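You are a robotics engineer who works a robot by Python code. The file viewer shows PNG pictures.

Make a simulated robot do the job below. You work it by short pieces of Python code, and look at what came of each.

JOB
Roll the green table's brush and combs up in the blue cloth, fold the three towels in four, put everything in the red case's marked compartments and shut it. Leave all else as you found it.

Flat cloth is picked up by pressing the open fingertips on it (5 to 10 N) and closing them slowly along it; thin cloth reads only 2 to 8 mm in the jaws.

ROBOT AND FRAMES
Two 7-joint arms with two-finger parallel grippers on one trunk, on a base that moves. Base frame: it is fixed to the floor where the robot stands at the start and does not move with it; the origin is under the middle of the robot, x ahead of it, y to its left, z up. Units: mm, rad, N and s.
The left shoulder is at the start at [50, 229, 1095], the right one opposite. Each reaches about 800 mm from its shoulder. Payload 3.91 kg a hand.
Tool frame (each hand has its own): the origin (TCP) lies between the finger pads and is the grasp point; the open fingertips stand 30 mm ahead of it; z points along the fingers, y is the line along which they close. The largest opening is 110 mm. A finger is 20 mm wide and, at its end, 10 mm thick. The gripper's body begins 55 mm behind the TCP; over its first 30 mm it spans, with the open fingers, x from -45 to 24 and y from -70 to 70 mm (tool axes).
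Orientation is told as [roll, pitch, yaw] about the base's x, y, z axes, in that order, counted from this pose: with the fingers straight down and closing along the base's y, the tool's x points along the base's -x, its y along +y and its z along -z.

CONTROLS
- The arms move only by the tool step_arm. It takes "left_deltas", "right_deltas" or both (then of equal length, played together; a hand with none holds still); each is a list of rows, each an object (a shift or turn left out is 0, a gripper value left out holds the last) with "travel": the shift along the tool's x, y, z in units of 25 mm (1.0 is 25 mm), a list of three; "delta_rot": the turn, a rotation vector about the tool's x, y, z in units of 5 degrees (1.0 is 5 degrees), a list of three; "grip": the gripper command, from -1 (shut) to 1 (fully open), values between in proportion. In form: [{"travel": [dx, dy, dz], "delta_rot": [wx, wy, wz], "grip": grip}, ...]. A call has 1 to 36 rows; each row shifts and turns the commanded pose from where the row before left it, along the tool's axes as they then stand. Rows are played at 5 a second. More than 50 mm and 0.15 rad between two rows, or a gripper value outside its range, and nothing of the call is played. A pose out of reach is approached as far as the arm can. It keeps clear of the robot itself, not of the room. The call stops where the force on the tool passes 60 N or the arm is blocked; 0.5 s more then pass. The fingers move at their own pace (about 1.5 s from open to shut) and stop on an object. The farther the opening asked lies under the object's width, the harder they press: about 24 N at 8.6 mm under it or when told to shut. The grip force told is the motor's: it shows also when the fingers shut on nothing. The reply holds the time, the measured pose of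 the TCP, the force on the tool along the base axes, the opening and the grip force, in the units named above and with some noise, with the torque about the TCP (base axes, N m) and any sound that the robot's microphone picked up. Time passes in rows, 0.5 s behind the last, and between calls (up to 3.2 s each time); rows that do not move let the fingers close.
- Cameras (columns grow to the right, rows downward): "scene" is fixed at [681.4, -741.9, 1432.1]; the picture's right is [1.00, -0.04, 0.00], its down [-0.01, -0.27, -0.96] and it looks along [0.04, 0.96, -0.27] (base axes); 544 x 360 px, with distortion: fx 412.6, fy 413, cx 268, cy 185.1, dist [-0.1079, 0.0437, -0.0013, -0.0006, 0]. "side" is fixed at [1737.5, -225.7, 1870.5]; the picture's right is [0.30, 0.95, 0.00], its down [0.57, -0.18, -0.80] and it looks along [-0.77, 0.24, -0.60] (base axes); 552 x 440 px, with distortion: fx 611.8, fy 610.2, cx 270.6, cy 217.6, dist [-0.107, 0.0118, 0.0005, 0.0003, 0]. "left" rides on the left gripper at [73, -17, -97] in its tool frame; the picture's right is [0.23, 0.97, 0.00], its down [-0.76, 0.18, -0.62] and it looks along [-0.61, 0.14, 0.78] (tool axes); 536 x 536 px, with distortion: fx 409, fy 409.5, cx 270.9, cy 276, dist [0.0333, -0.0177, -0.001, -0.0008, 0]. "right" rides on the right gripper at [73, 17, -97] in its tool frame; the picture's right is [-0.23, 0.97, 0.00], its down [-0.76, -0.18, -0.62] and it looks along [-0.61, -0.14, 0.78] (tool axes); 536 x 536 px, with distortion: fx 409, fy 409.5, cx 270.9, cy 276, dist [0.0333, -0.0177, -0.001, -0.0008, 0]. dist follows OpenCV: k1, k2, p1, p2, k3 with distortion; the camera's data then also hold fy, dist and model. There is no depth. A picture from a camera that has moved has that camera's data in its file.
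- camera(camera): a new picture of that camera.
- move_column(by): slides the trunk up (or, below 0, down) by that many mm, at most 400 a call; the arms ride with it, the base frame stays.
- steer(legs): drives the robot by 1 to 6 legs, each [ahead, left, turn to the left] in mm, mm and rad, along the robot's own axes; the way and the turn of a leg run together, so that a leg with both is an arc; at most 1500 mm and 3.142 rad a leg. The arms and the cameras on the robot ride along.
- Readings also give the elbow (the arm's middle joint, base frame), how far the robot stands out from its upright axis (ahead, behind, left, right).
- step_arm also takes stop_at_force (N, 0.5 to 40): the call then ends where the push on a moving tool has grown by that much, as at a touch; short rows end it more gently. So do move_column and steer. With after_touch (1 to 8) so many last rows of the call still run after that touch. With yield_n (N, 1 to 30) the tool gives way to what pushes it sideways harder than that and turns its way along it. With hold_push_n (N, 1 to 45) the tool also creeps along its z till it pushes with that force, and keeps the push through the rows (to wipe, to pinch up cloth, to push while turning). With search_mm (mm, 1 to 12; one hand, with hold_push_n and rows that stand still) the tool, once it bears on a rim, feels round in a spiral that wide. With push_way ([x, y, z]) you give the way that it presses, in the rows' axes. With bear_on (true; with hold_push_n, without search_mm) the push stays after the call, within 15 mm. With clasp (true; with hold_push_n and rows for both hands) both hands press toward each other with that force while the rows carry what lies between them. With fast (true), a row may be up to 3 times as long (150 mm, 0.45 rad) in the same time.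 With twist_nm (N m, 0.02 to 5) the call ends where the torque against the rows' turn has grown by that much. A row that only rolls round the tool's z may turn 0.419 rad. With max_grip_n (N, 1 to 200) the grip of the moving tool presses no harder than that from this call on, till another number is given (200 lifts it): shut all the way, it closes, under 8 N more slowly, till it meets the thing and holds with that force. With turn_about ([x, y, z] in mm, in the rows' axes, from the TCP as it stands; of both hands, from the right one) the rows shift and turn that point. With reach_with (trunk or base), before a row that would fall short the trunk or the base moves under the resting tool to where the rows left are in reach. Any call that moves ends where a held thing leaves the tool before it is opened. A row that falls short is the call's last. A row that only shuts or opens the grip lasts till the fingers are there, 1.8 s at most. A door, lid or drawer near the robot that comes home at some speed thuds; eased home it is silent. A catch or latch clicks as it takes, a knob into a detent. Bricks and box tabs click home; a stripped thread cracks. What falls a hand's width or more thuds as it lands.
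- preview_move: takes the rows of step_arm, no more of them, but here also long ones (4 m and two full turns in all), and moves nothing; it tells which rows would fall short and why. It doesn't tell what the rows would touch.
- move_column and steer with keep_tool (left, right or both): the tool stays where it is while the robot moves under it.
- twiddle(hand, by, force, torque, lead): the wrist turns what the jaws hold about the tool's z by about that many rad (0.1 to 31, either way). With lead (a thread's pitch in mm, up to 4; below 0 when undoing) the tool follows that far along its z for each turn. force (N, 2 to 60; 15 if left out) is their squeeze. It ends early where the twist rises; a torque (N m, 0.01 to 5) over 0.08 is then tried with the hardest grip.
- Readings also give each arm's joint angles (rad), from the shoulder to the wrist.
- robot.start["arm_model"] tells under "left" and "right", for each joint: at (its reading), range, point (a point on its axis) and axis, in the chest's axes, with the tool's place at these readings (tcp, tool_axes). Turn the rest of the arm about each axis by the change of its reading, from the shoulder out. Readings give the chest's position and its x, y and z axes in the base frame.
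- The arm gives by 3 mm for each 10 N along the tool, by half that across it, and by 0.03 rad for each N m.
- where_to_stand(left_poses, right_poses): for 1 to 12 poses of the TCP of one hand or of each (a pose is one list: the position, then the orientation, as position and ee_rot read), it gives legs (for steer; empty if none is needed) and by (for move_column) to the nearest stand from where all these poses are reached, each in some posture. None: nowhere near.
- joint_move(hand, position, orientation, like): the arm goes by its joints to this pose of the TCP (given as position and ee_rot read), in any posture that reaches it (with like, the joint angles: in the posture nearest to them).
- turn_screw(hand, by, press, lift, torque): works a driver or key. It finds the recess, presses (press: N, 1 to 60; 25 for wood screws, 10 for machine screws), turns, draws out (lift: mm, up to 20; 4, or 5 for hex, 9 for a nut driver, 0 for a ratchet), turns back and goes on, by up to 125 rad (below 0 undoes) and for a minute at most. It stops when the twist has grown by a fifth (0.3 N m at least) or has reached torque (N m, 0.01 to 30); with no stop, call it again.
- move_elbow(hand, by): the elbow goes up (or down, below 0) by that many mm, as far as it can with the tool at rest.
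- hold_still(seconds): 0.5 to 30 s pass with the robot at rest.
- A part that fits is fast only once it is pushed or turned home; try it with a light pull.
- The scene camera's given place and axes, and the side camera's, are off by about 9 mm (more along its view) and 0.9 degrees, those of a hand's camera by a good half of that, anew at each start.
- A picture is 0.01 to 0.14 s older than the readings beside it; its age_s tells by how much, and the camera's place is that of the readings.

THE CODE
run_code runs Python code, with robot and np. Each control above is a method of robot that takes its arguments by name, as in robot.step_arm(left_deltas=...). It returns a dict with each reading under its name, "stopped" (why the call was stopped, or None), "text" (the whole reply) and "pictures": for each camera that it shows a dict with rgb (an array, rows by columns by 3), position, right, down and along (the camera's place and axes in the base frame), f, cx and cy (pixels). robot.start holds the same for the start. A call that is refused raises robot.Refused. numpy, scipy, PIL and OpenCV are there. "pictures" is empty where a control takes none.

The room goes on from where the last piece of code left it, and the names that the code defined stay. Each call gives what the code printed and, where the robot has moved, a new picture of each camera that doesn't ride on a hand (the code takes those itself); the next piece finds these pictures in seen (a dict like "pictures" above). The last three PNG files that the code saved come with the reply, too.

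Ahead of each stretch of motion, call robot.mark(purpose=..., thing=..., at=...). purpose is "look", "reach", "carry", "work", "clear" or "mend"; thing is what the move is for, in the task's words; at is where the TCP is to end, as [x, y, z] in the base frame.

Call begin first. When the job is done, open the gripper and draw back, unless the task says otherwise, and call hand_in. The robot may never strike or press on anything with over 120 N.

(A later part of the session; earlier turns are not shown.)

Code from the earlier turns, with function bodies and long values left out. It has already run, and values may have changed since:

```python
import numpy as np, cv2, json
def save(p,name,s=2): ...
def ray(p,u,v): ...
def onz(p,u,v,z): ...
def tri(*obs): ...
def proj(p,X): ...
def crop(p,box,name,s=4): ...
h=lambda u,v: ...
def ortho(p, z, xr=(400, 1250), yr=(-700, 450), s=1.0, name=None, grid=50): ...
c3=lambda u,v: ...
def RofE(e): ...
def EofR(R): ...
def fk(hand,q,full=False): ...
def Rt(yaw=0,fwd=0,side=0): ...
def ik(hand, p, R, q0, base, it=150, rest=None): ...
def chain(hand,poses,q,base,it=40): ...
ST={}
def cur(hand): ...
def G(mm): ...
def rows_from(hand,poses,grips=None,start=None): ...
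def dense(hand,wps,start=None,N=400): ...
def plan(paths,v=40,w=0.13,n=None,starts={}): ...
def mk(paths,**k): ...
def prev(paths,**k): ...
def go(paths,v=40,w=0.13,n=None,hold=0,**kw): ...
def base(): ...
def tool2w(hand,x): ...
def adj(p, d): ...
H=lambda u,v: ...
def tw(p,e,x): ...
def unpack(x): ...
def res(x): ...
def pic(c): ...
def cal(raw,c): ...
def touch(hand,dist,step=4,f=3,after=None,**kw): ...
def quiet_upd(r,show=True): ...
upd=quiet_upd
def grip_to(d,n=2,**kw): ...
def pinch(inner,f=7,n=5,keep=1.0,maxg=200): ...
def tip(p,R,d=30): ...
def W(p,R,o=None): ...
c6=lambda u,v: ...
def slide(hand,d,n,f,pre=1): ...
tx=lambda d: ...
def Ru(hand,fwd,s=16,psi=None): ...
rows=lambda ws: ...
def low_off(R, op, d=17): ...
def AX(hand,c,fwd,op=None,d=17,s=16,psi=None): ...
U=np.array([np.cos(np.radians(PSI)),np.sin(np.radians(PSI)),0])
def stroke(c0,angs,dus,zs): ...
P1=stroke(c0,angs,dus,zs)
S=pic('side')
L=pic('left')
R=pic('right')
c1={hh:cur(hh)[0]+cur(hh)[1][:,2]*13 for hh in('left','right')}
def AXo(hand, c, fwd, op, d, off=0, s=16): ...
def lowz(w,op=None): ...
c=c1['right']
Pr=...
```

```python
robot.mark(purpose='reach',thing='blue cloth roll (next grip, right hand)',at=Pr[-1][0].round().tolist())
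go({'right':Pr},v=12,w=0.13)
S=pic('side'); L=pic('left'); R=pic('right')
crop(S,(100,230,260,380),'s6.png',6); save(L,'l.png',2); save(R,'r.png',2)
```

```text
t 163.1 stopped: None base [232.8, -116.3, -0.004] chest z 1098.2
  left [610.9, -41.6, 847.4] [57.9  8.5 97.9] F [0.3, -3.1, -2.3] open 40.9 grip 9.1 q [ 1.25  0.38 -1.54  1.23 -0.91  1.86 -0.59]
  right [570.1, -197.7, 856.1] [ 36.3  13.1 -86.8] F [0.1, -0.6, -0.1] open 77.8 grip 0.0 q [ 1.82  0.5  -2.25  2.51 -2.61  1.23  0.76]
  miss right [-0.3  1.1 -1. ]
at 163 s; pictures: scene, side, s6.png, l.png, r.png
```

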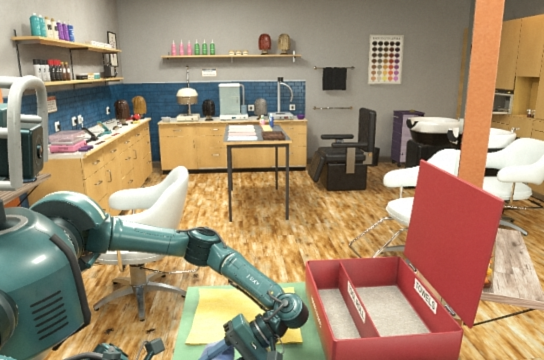

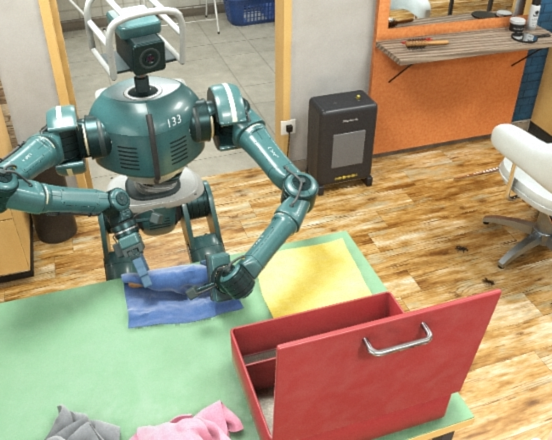

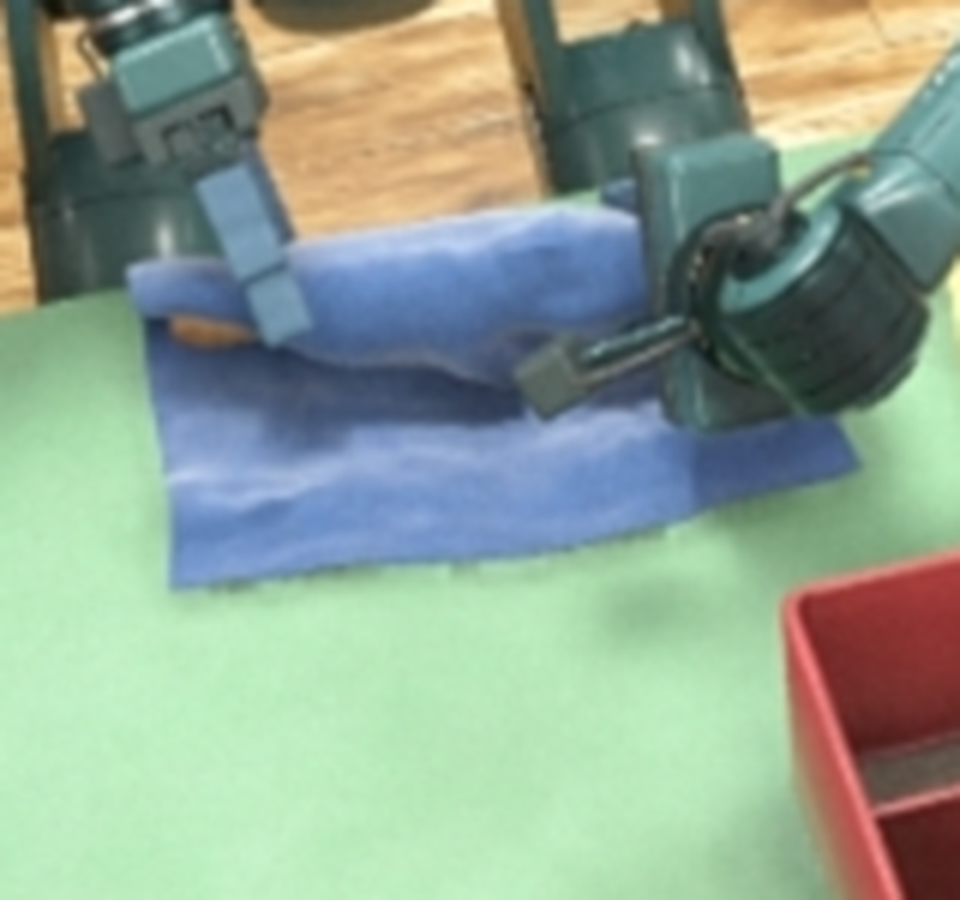

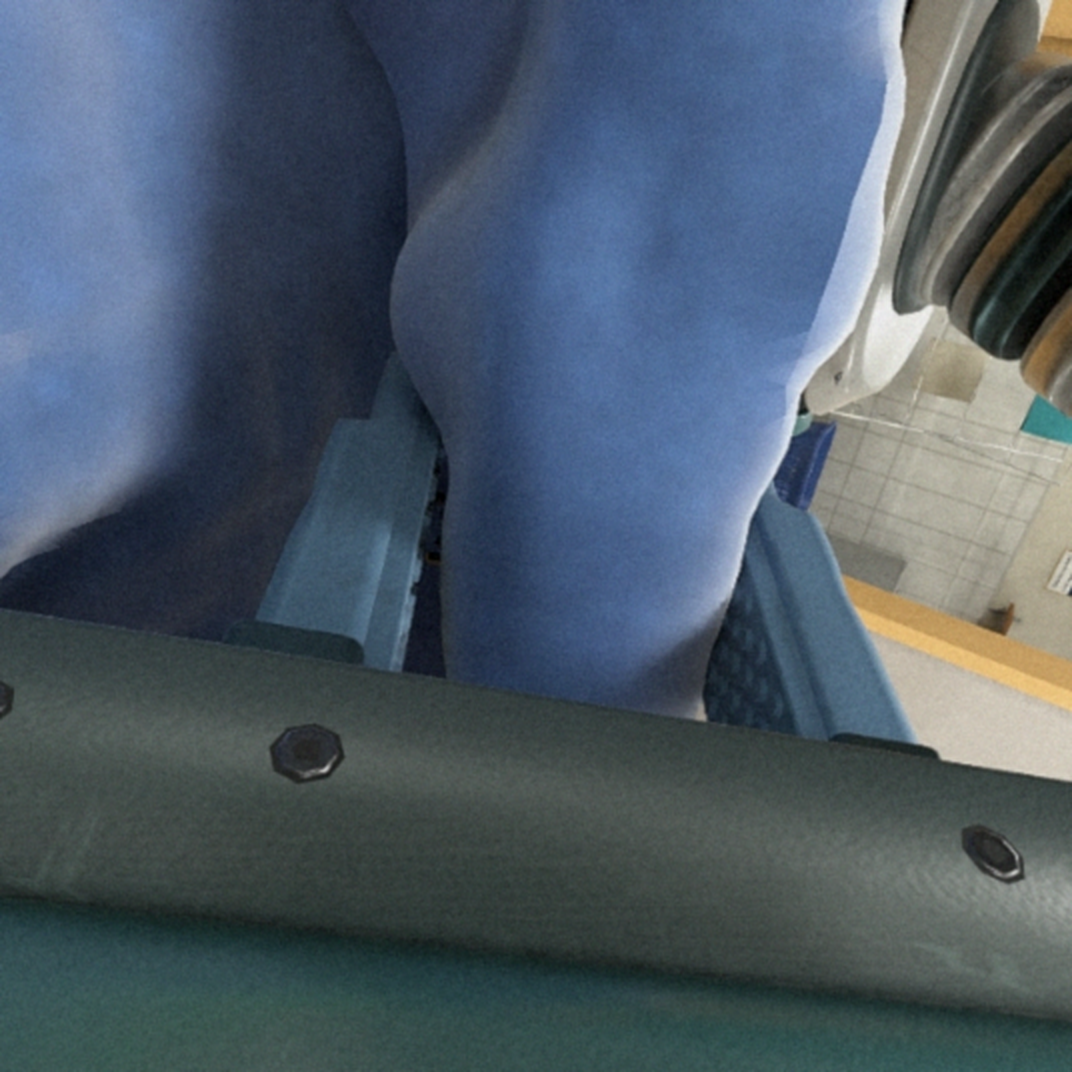

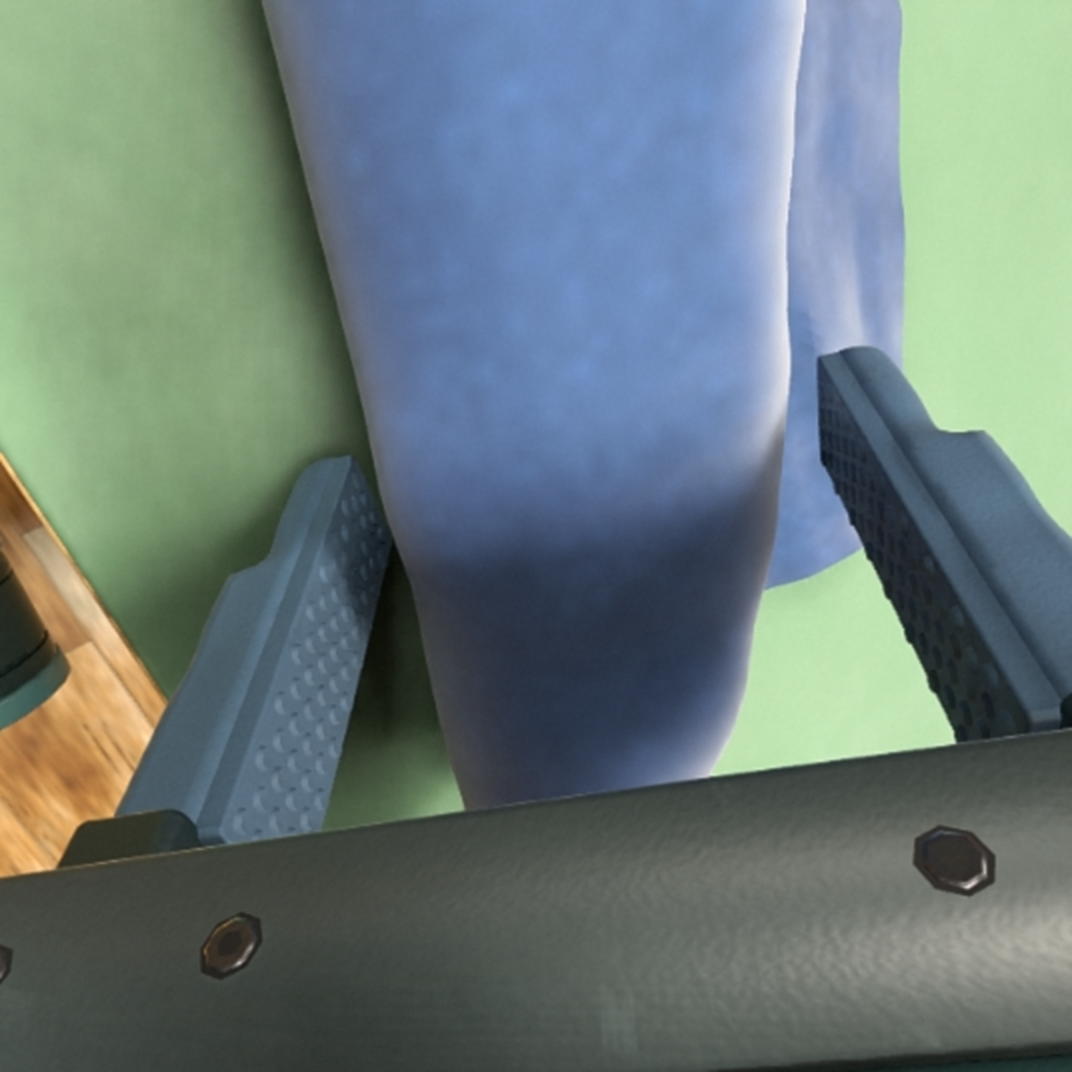

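```python
print([onz(S,*c6(u,v),z).round() for z in(830,841) for u,v in[(175,325)]])
Pc=[AXo('right',c,35,62,15,2),AXo('right',c,35,48,19,0),AXo('right',c,35,0,20,-1)]
print([lowz(w,o) for w,o in zip(Pc,(62,48,44))])
robot.mark(purpose='work',thing='grip the blue cloth roll',at=Pc[-1][0].round().tolist())
go({'right':Pc},n=5,hold=3,max_grip_n=10)
S=pic('side'); R=pic('right')
crop(S,(100,230,260,380),'s6.png',6); save(R,'r.png',2)
```

```text
[array([ 574., -243.,  830.]), array([ 586., -243.,  841.])]
[np.float64(804.7), np.float64(804.5), np.float64(804.2)]
t 165.2 stopped: None base [232.8, -116.3, -0.004] chest z 1098.2
  left [610.9, -41.6, 847.5] [57.9  8.5 98. ] F [0.5, -2.9, -2.4] open 40.9 grip 9.1 q [ 1.25  0.38 -1.54  1.23 -0.91  1.86 -0.59]
  right [571.7, -197.3, 848.7] [ 35.9  12.6 -86.6] F [-0.7, -0.5, -0.1] open 38.6 grip 0.5 q [ 1.8   0.49 -2.26  2.49 -2.62  1.23  0.76]
  extra {'left_mean force': [0.36, -3.07, -2.3], 'right_mean force': [-0.04, -0.61, 0.14]}
  miss right [-0.  -0.6  0.2]
at 165 s; pictures: scene, side, s6.png, r.png
```

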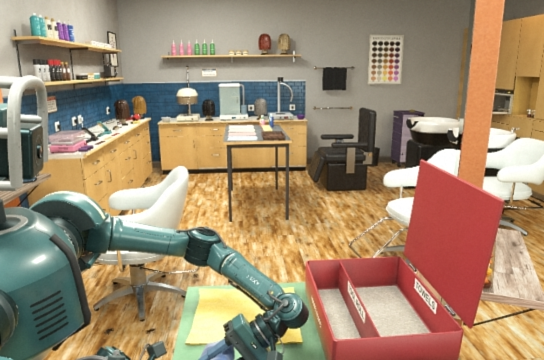

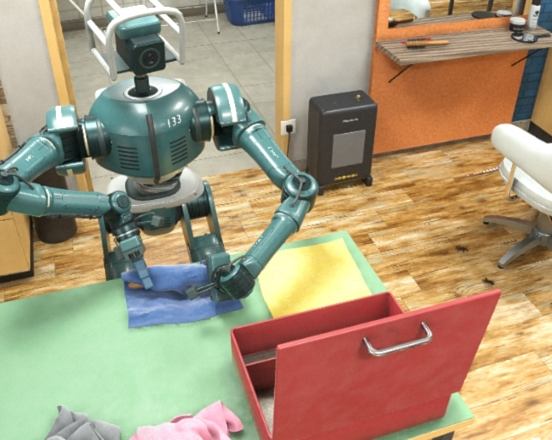

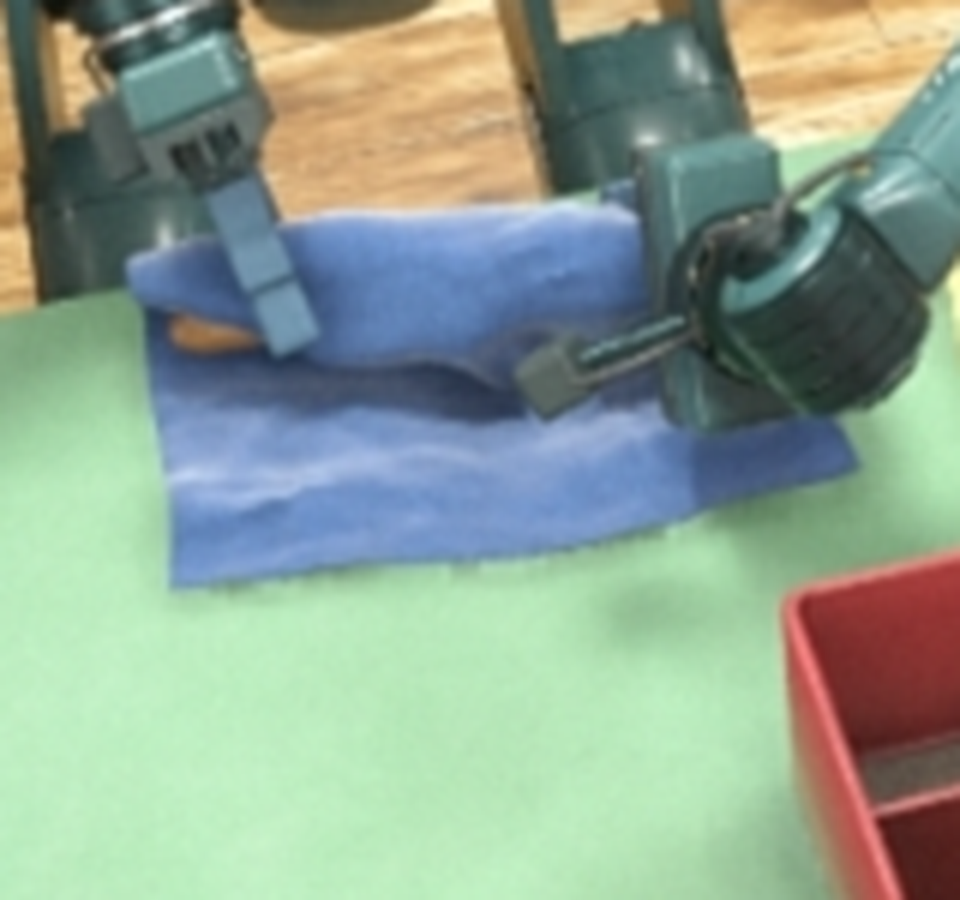

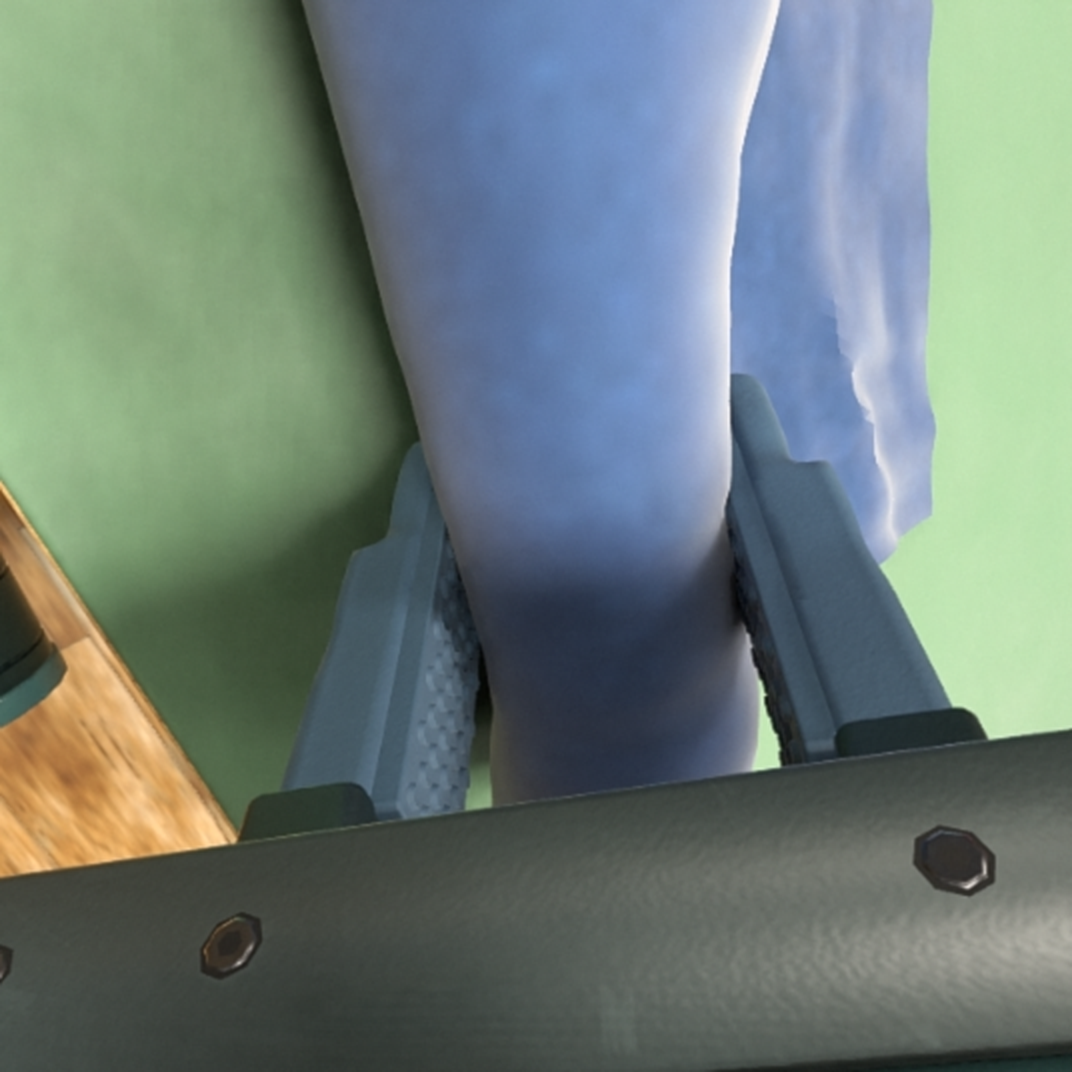

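```python
upd(robot.hold_still(seconds=0.8))
S=pic('side'); R=pic('right')
crop(S,(100,230,260,380),'s6.png',6); save(R,'r.png',2)
```

```text
t 166.1 stopped: None base [232.8, -116.3, -0.004] chest z 1098.2
  left [610.8, -41.4, 847.0] [57.8  8.4 97.9] F [0.5, -2.2, -3.3] open 40.9 grip 9.6 q [ 1.25  0.38 -1.54  1.23 -0.91  1.86 -0.59]
  right [572.2, -197.8, 848.5] [ 36.1  12.7 -86.8] F [-0.1, -1.7, 0.9] open 32.2 grip 9.6 q [ 1.8   0.49 -2.26  2.49 -2.63  1.23  0.76]
  extra {'left_mean force': [0.28, -2.42, -2.99], 'right_mean force': [0.22, -1.2, 0.57]}
at 166 s; pictures: scene, side, s6.png, r.png
```

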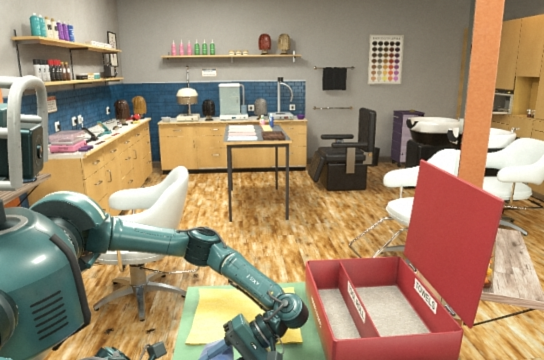

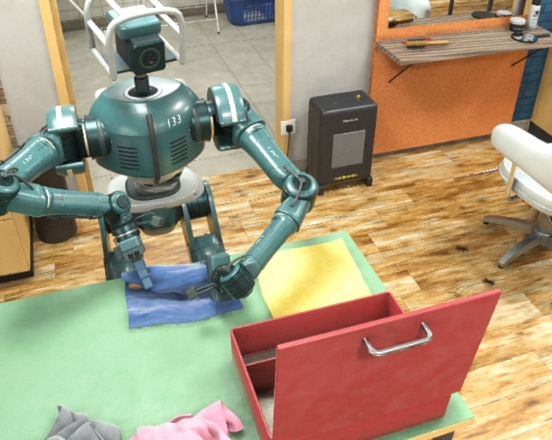

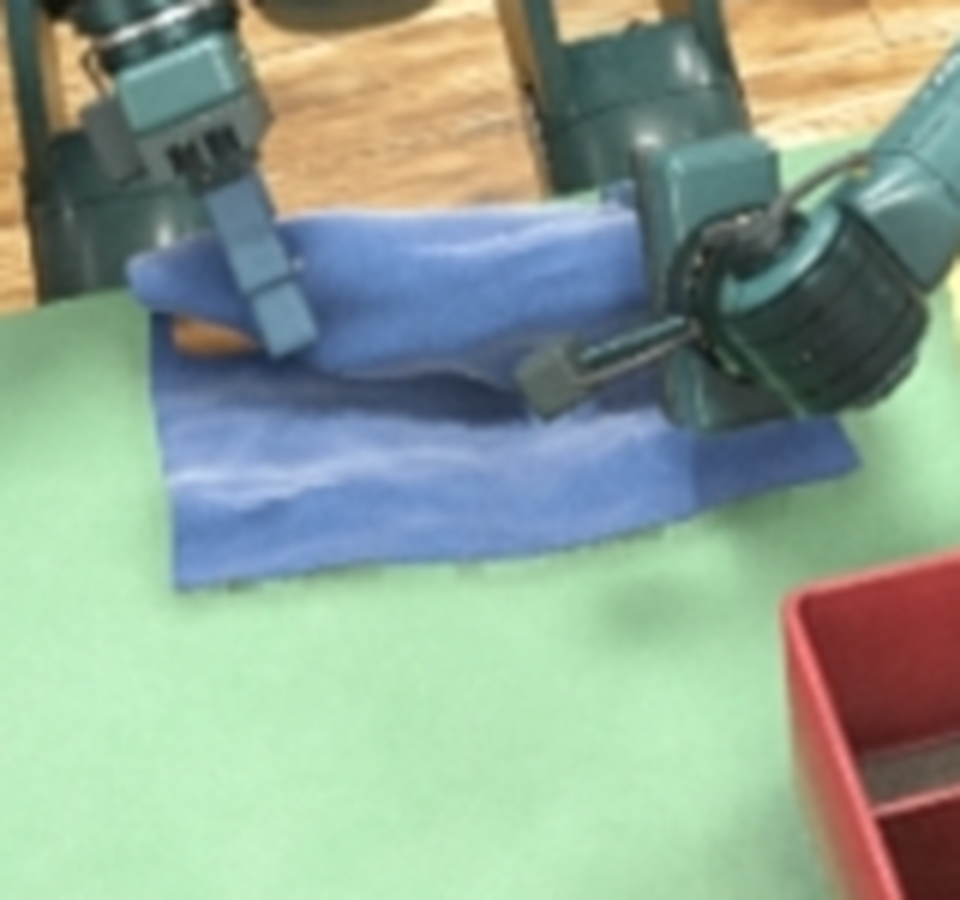

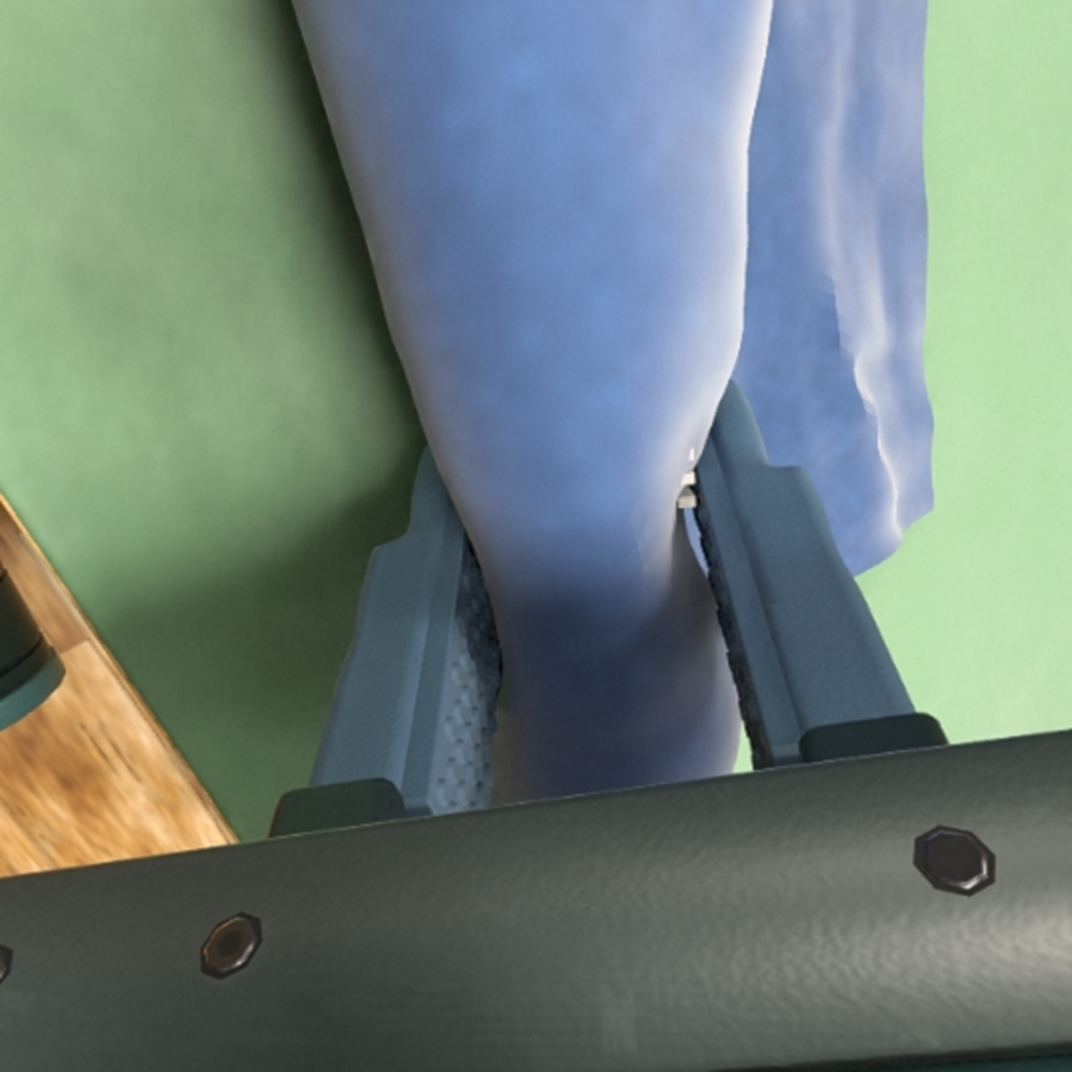

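```python
c=c1['left']
Pl=[AXo('left',c,-56,62,12,-9),AXo('left',c,-42,96,-6,-12),AXo('left',c,0,100,-2,0),AXo('left',c,24,96,5,2),AXo('left',c,35,84,11,4)]
print([lowz(w) for w in Pl])
r=prev({'left':Pl},v=12,w=0.13)
if 'every row is in reach' in r['text']:
    robot.mark(purpose='reach',thing='blue cloth roll (next grip, left hand)',at=Pl[-1][0].round().tolist())
    go({'left':Pl},v=12,w=0.13)
S=pic('side'); L=pic('left'); R=pic('right')
crop(S,(100,230,260,380),'s6.png',6); save(L,'l.png',2); save(R,'r.png',2)
```

```text
[np.float64(806.1), np.float64(812.1), np.float64(839.8), np.float64(811.0), np.float64(802.2)]
15 rows: every row is in reach
t 169.7 stopped: None base [232.8, -116.3, -0.004] chest z 1098.3
  left [594.0, -37.3, 858.6] [-36.   13.2  74.7] F [0.6, 0.7, -1.1] open 84.3 grip 0.1 q [ 1.28  0.83 -1.68  2.44 -2.56  1.22  0.  ]
  right [572.3, -197.0, 848.6] [ 36.1  12.5 -86.7] F [0.2, -0.4, -0.4] open 32.2 grip 8.9 q [ 1.8   0.48 -2.26  2.48 -2.62  1.23  0.76]
  miss left [-0.2  0.2  0.7]
at 170 s; pictures: scene, side, s6.png, l.png, r.png
```

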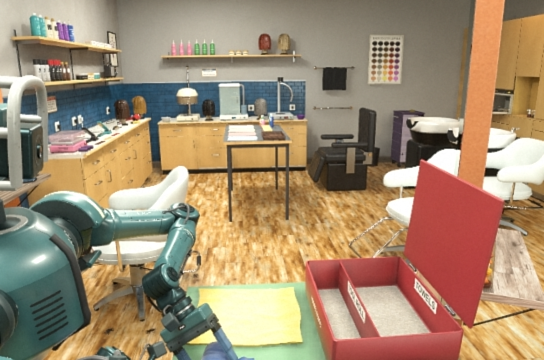

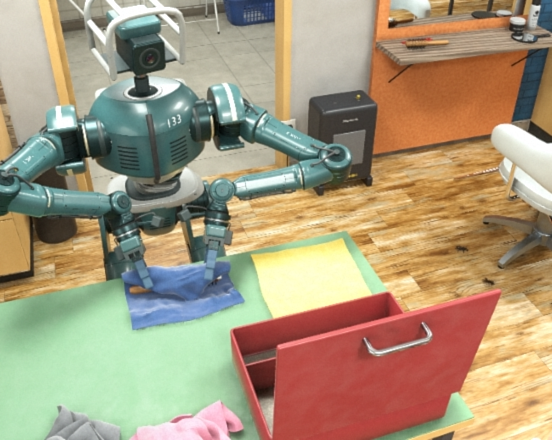

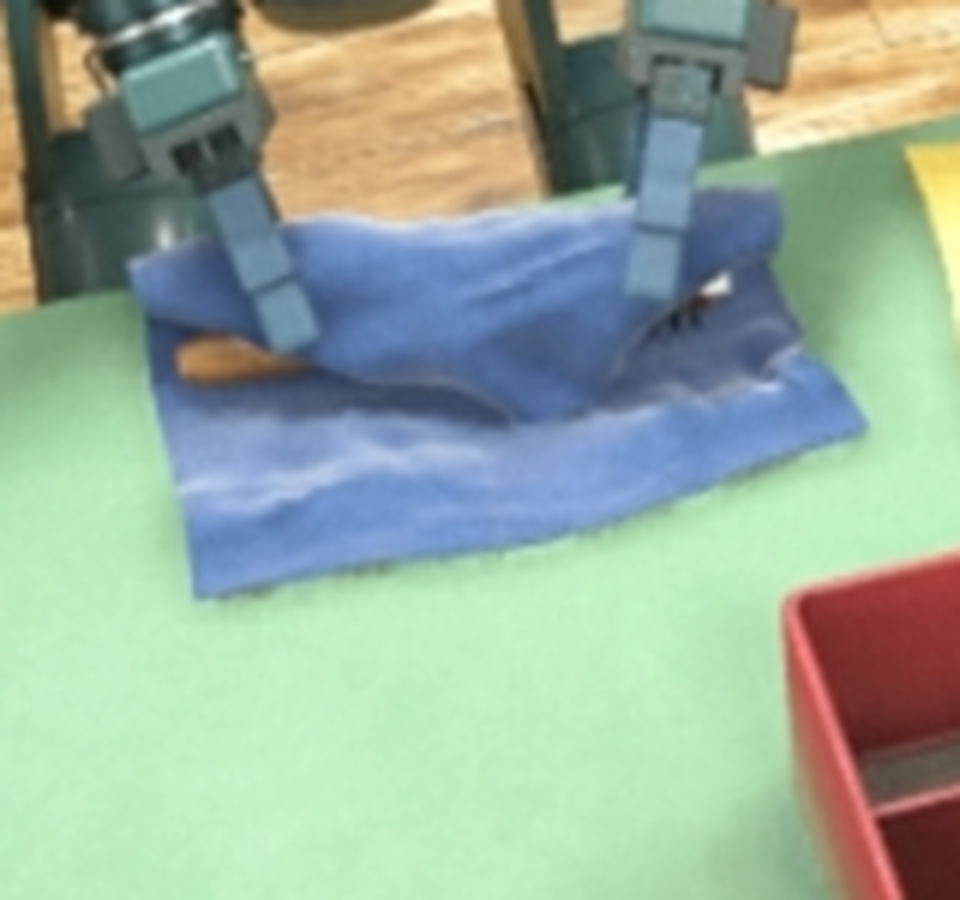

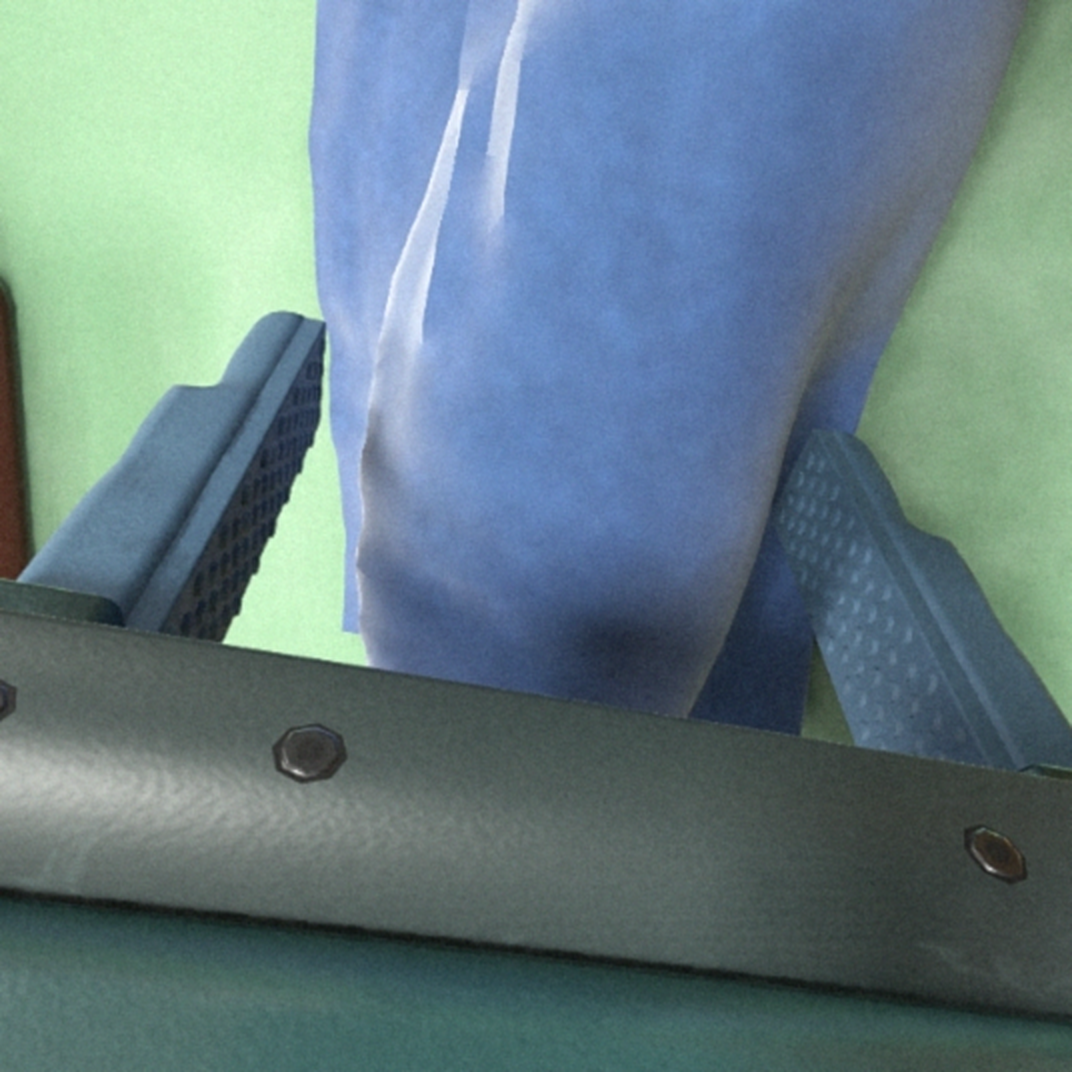

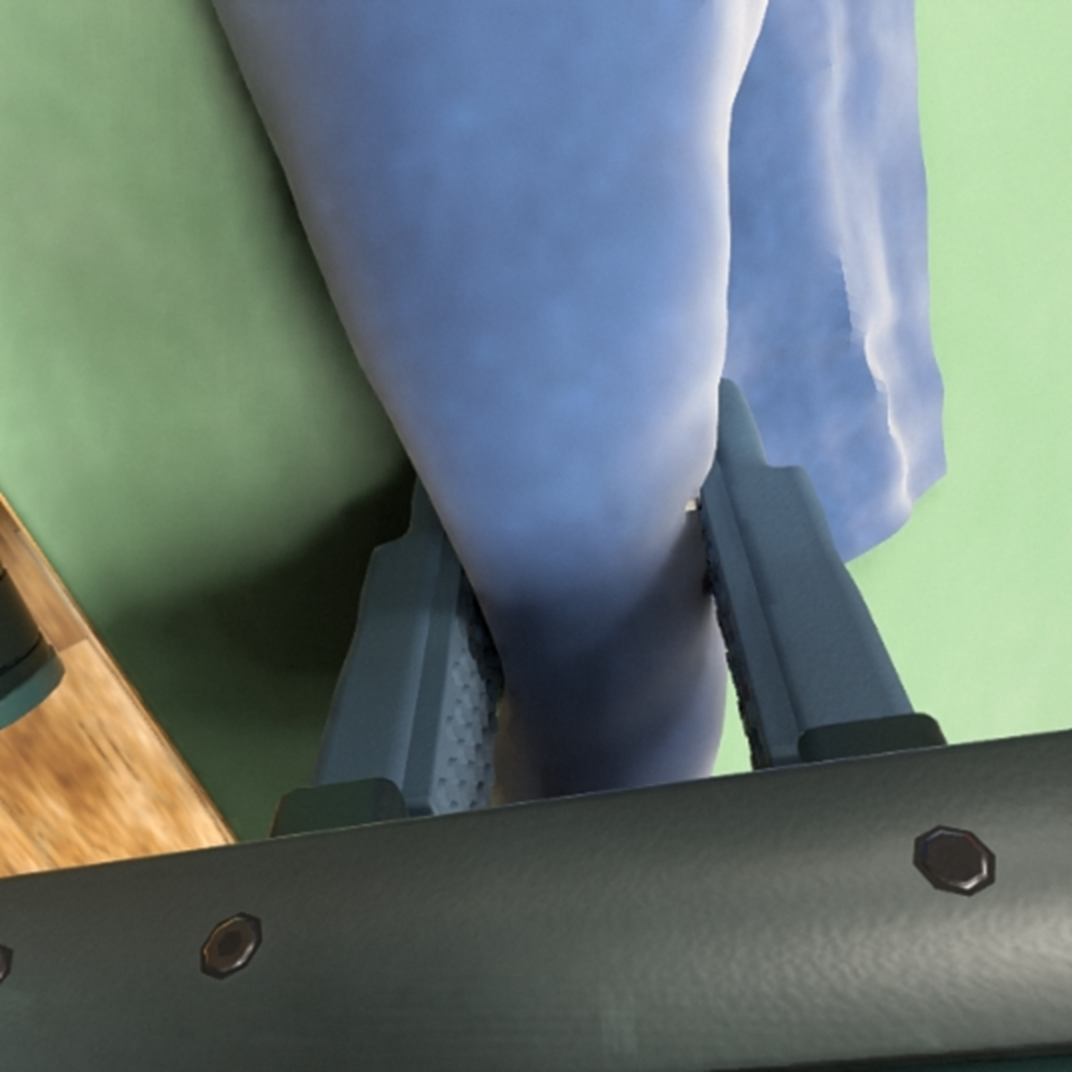

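```python
for z in(803,810,820):
    print(z,'rear L',[onz(L,*h(u,v),z).round().tolist() for u,v in[(1020,20),(940,235),(865,420),(812,640),(803,730)]])
    print(z,'rear R',[onz(R,*h(u,v),z).round().tolist() for u,v in[(215,0),(300,220),(400,440)]])
for z in(815,822,830,840,850,860):
    print(z,[onz(S,*c6(u,v),z).round().tolist() for u,v in[(178,360),(290,362),(685,318),(718,287),(775,190),(770,258),(130,265)]])
print('tail',[onz(S,*c6(u,v),801).round().tolist() for u,v in[(195,598),(520,548),(867,428),(800,335),(770,265),(150,330)]])
crop(S,(195,250,250,310),'s16.png',16)
C=pic('scene');crop(C,(150,290,290,360),'c6.png',8)
```

```text
803 rear L [[559.0, -116.0, 803.0], [562.0, -85.0, 803.0], [566.0, -54.0, 803.0], [565.0, -10.0, 803.0], [563.0, 9.0, 803.0]]
803 rear R [[566.0, -111.0, 803.0], [565.0, -141.0, 803.0], [566.0, -180.0, 803.0]]
810 rear L [[558.0, -114.0, 810.0], [561.0, -85.0, 810.0], [565.0, -55.0, 810.0], [564.0, -13.0, 810.0], [562.0, 5.0, 810.0]]
810 rear R [[564.0, -113.0, 810.0], [563.0, -141.0, 810.0], [564.0, -178.0, 810.0]]
820 rear L [[557.0, -111.0, 820.0], [560.0, -84.0, 820.0], [564.0, -56.0, 820.0], [563.0, -17.0, 820.0], [560.0, 0.0, 820.0]]
820 rear R [[560.0, -115.0, 820.0], [560.0, -141.0, 820.0], [561.0, -175.0, 820.0]]
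815 [[579.0, -244.0, 815.0], [594.0, -199.0, 815.0], [616.0, -36.0, 815.0], [602.0, -19.0, 815.0], [548.0, 20.0, 815.0], [590.0, 7.0, 815.0], [513.0, -257.0, 815.0]]
822 [[586.0, -244.0, 822.0], [601.0, -200.0, 822.0], [624.0, -38.0, 822.0], [609.0, -20.0, 822.0], [556.0, 18.0, 822.0], [598.0, 5.0, 822.0], [521.0, -257.0, 822.0]]
830 [[595.0, -244.0, 830.0], [610.0, -200.0, 830.0], [632.0, -39.0, 830.0], [618.0, -22.0, 830.0], [565.0, 16.0, 830.0], [607.0, 3.0, 830.0], [531.0, -257.0, 830.0]]
840 [[606.0, -244.0, 840.0], [621.0, -200.0, 840.0], [643.0, -41.0, 840.0], [628.0, -24.0, 840.0], [576.0, 14.0, 840.0], [618.0, 1.0, 840.0], [542.0, -256.0, 840.0]]
850 [[617.0, -244.0, 850.0], [632.0, -200.0, 850.0], [653.0, -43.0, 850.0], [639.0, -26.0, 850.0], [588.0, 11.0, 850.0], [628.0, -1.0, 850.0], [554.0, -256.0, 850.0]]
860 [[628.0, -243.0, 860.0], [642.0, -201.0, 860.0], [664.0, -44.0, 860.0], [650.0, -28.0, 860.0], [599.0, 9.0, 860.0], [639.0, -3.0, 860.0], [566.0, -256.0, 860.0]]
tail [[701.0, -254.0, 801.0], [712.0, -127.0, 801.0], [688.0, 23.0, 801.0], [626.0, 10.0, 801.0], [580.0, 9.0, 801.0], [541.0, -254.0, 801.0]]
at 170 s; pictures: s16.png, c6.png
```

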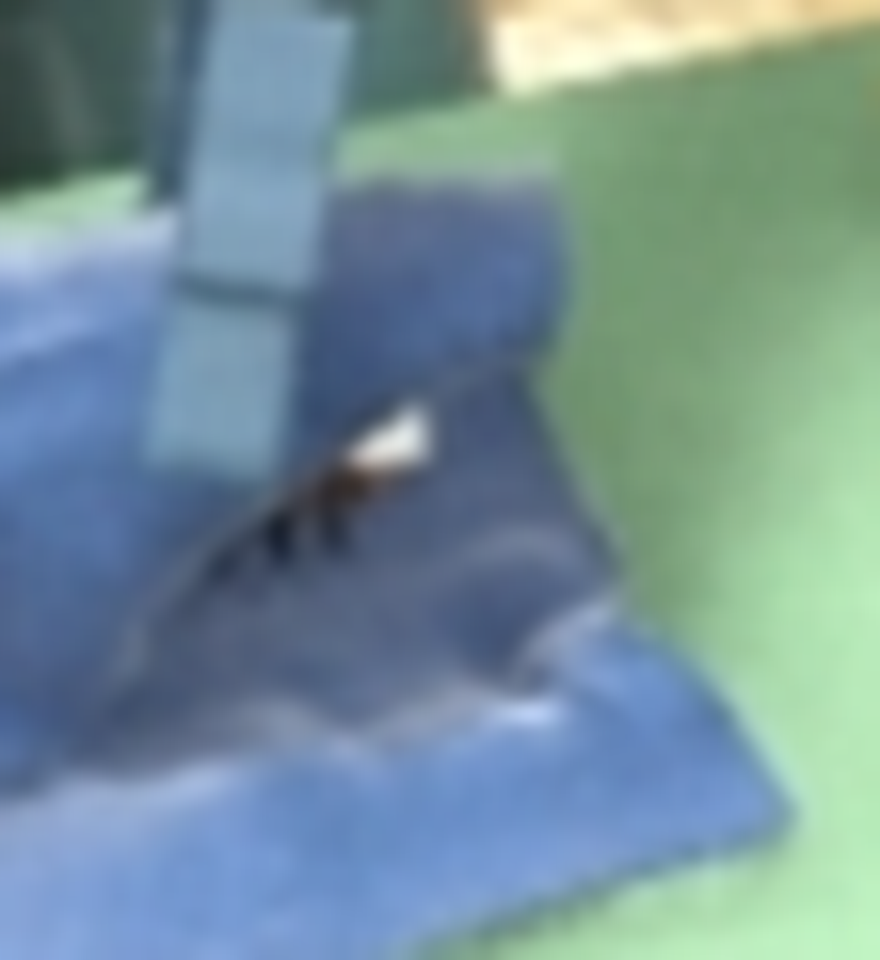

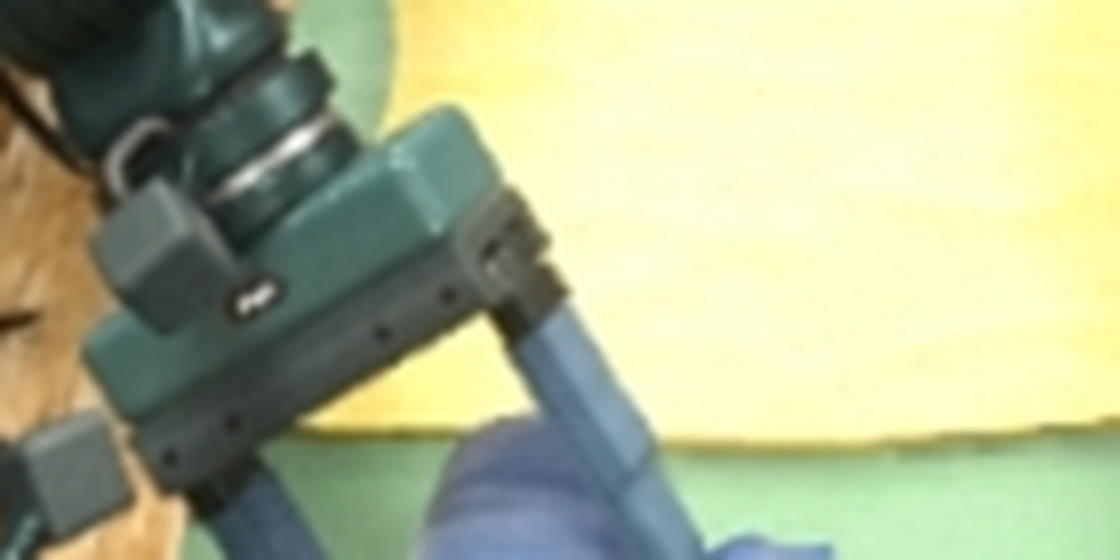

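```python
cA={'left':np.array([602,-43.5,821.]),'right':np.array([587,-195,820.5])}
Pa={'left':[AXo('left',cA['left'],24,66,0,3),AXo('left',cA['left'],15,52,6,0),AXo('left',cA['left'],14,0,8,0)],
    'right':[AXo('right',cA['right'],25,None,-2,0),AXo('right',cA['right'],16,None,5,0),AXo('right',cA['right'],14,None,7,0)]}
print([lowz(w,o) for w,o in zip(Pa['left'],(66,52,44))],[lowz(w,32) for w in Pa['right']])
robot.mark(purpose='work',thing='grip the blue cloth roll',at=Pa['left'][-1][0].round().tolist())
go(Pa,n=7,hold=5,max_grip_n=10)
S=pic('side'); L=pic('left'); R=pic('right')
crop(S,(100,230,260,380),'s6.png',6); save(L,'l.png',2); save(R,'r.png',2)
```

```text
[np.float64(802.2), np.float64(803.4), np.float64(803.1)] [np.float64(808.8), np.float64(806.1), np.float64(805.0)]
t 173.7 stopped: None base [232.8, -116.3, -0.004] chest z 1097.7
  left [596.8, -36.9, 842.2] [-14.7  15.5  79.9] F [-0.6, 0.9, 1.3] open 40.6 grip 9.2 q [ 1.35  0.78 -1.63  2.24 -2.02  1.18 -0.19]
  right [581.0, -201.0, 843.6] [ 14.6  16.  -92.1] F [0.9, -0.5, 2.4] open 34.2 grip 9.9 q [ 1.89  0.61 -2.21  2.32 -2.08  0.85  0.38]
  extra {'left_mean force': [-1.24, 0.51, 1.15], 'right_mean force': [0.72, -0.83, 1.92]}
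  miss left [-0.7  0.   0.7]
  miss right [-0.  -0.3  1.6]
at 175 s; pictures: scene, side, s6.png, l.png, r.png
```

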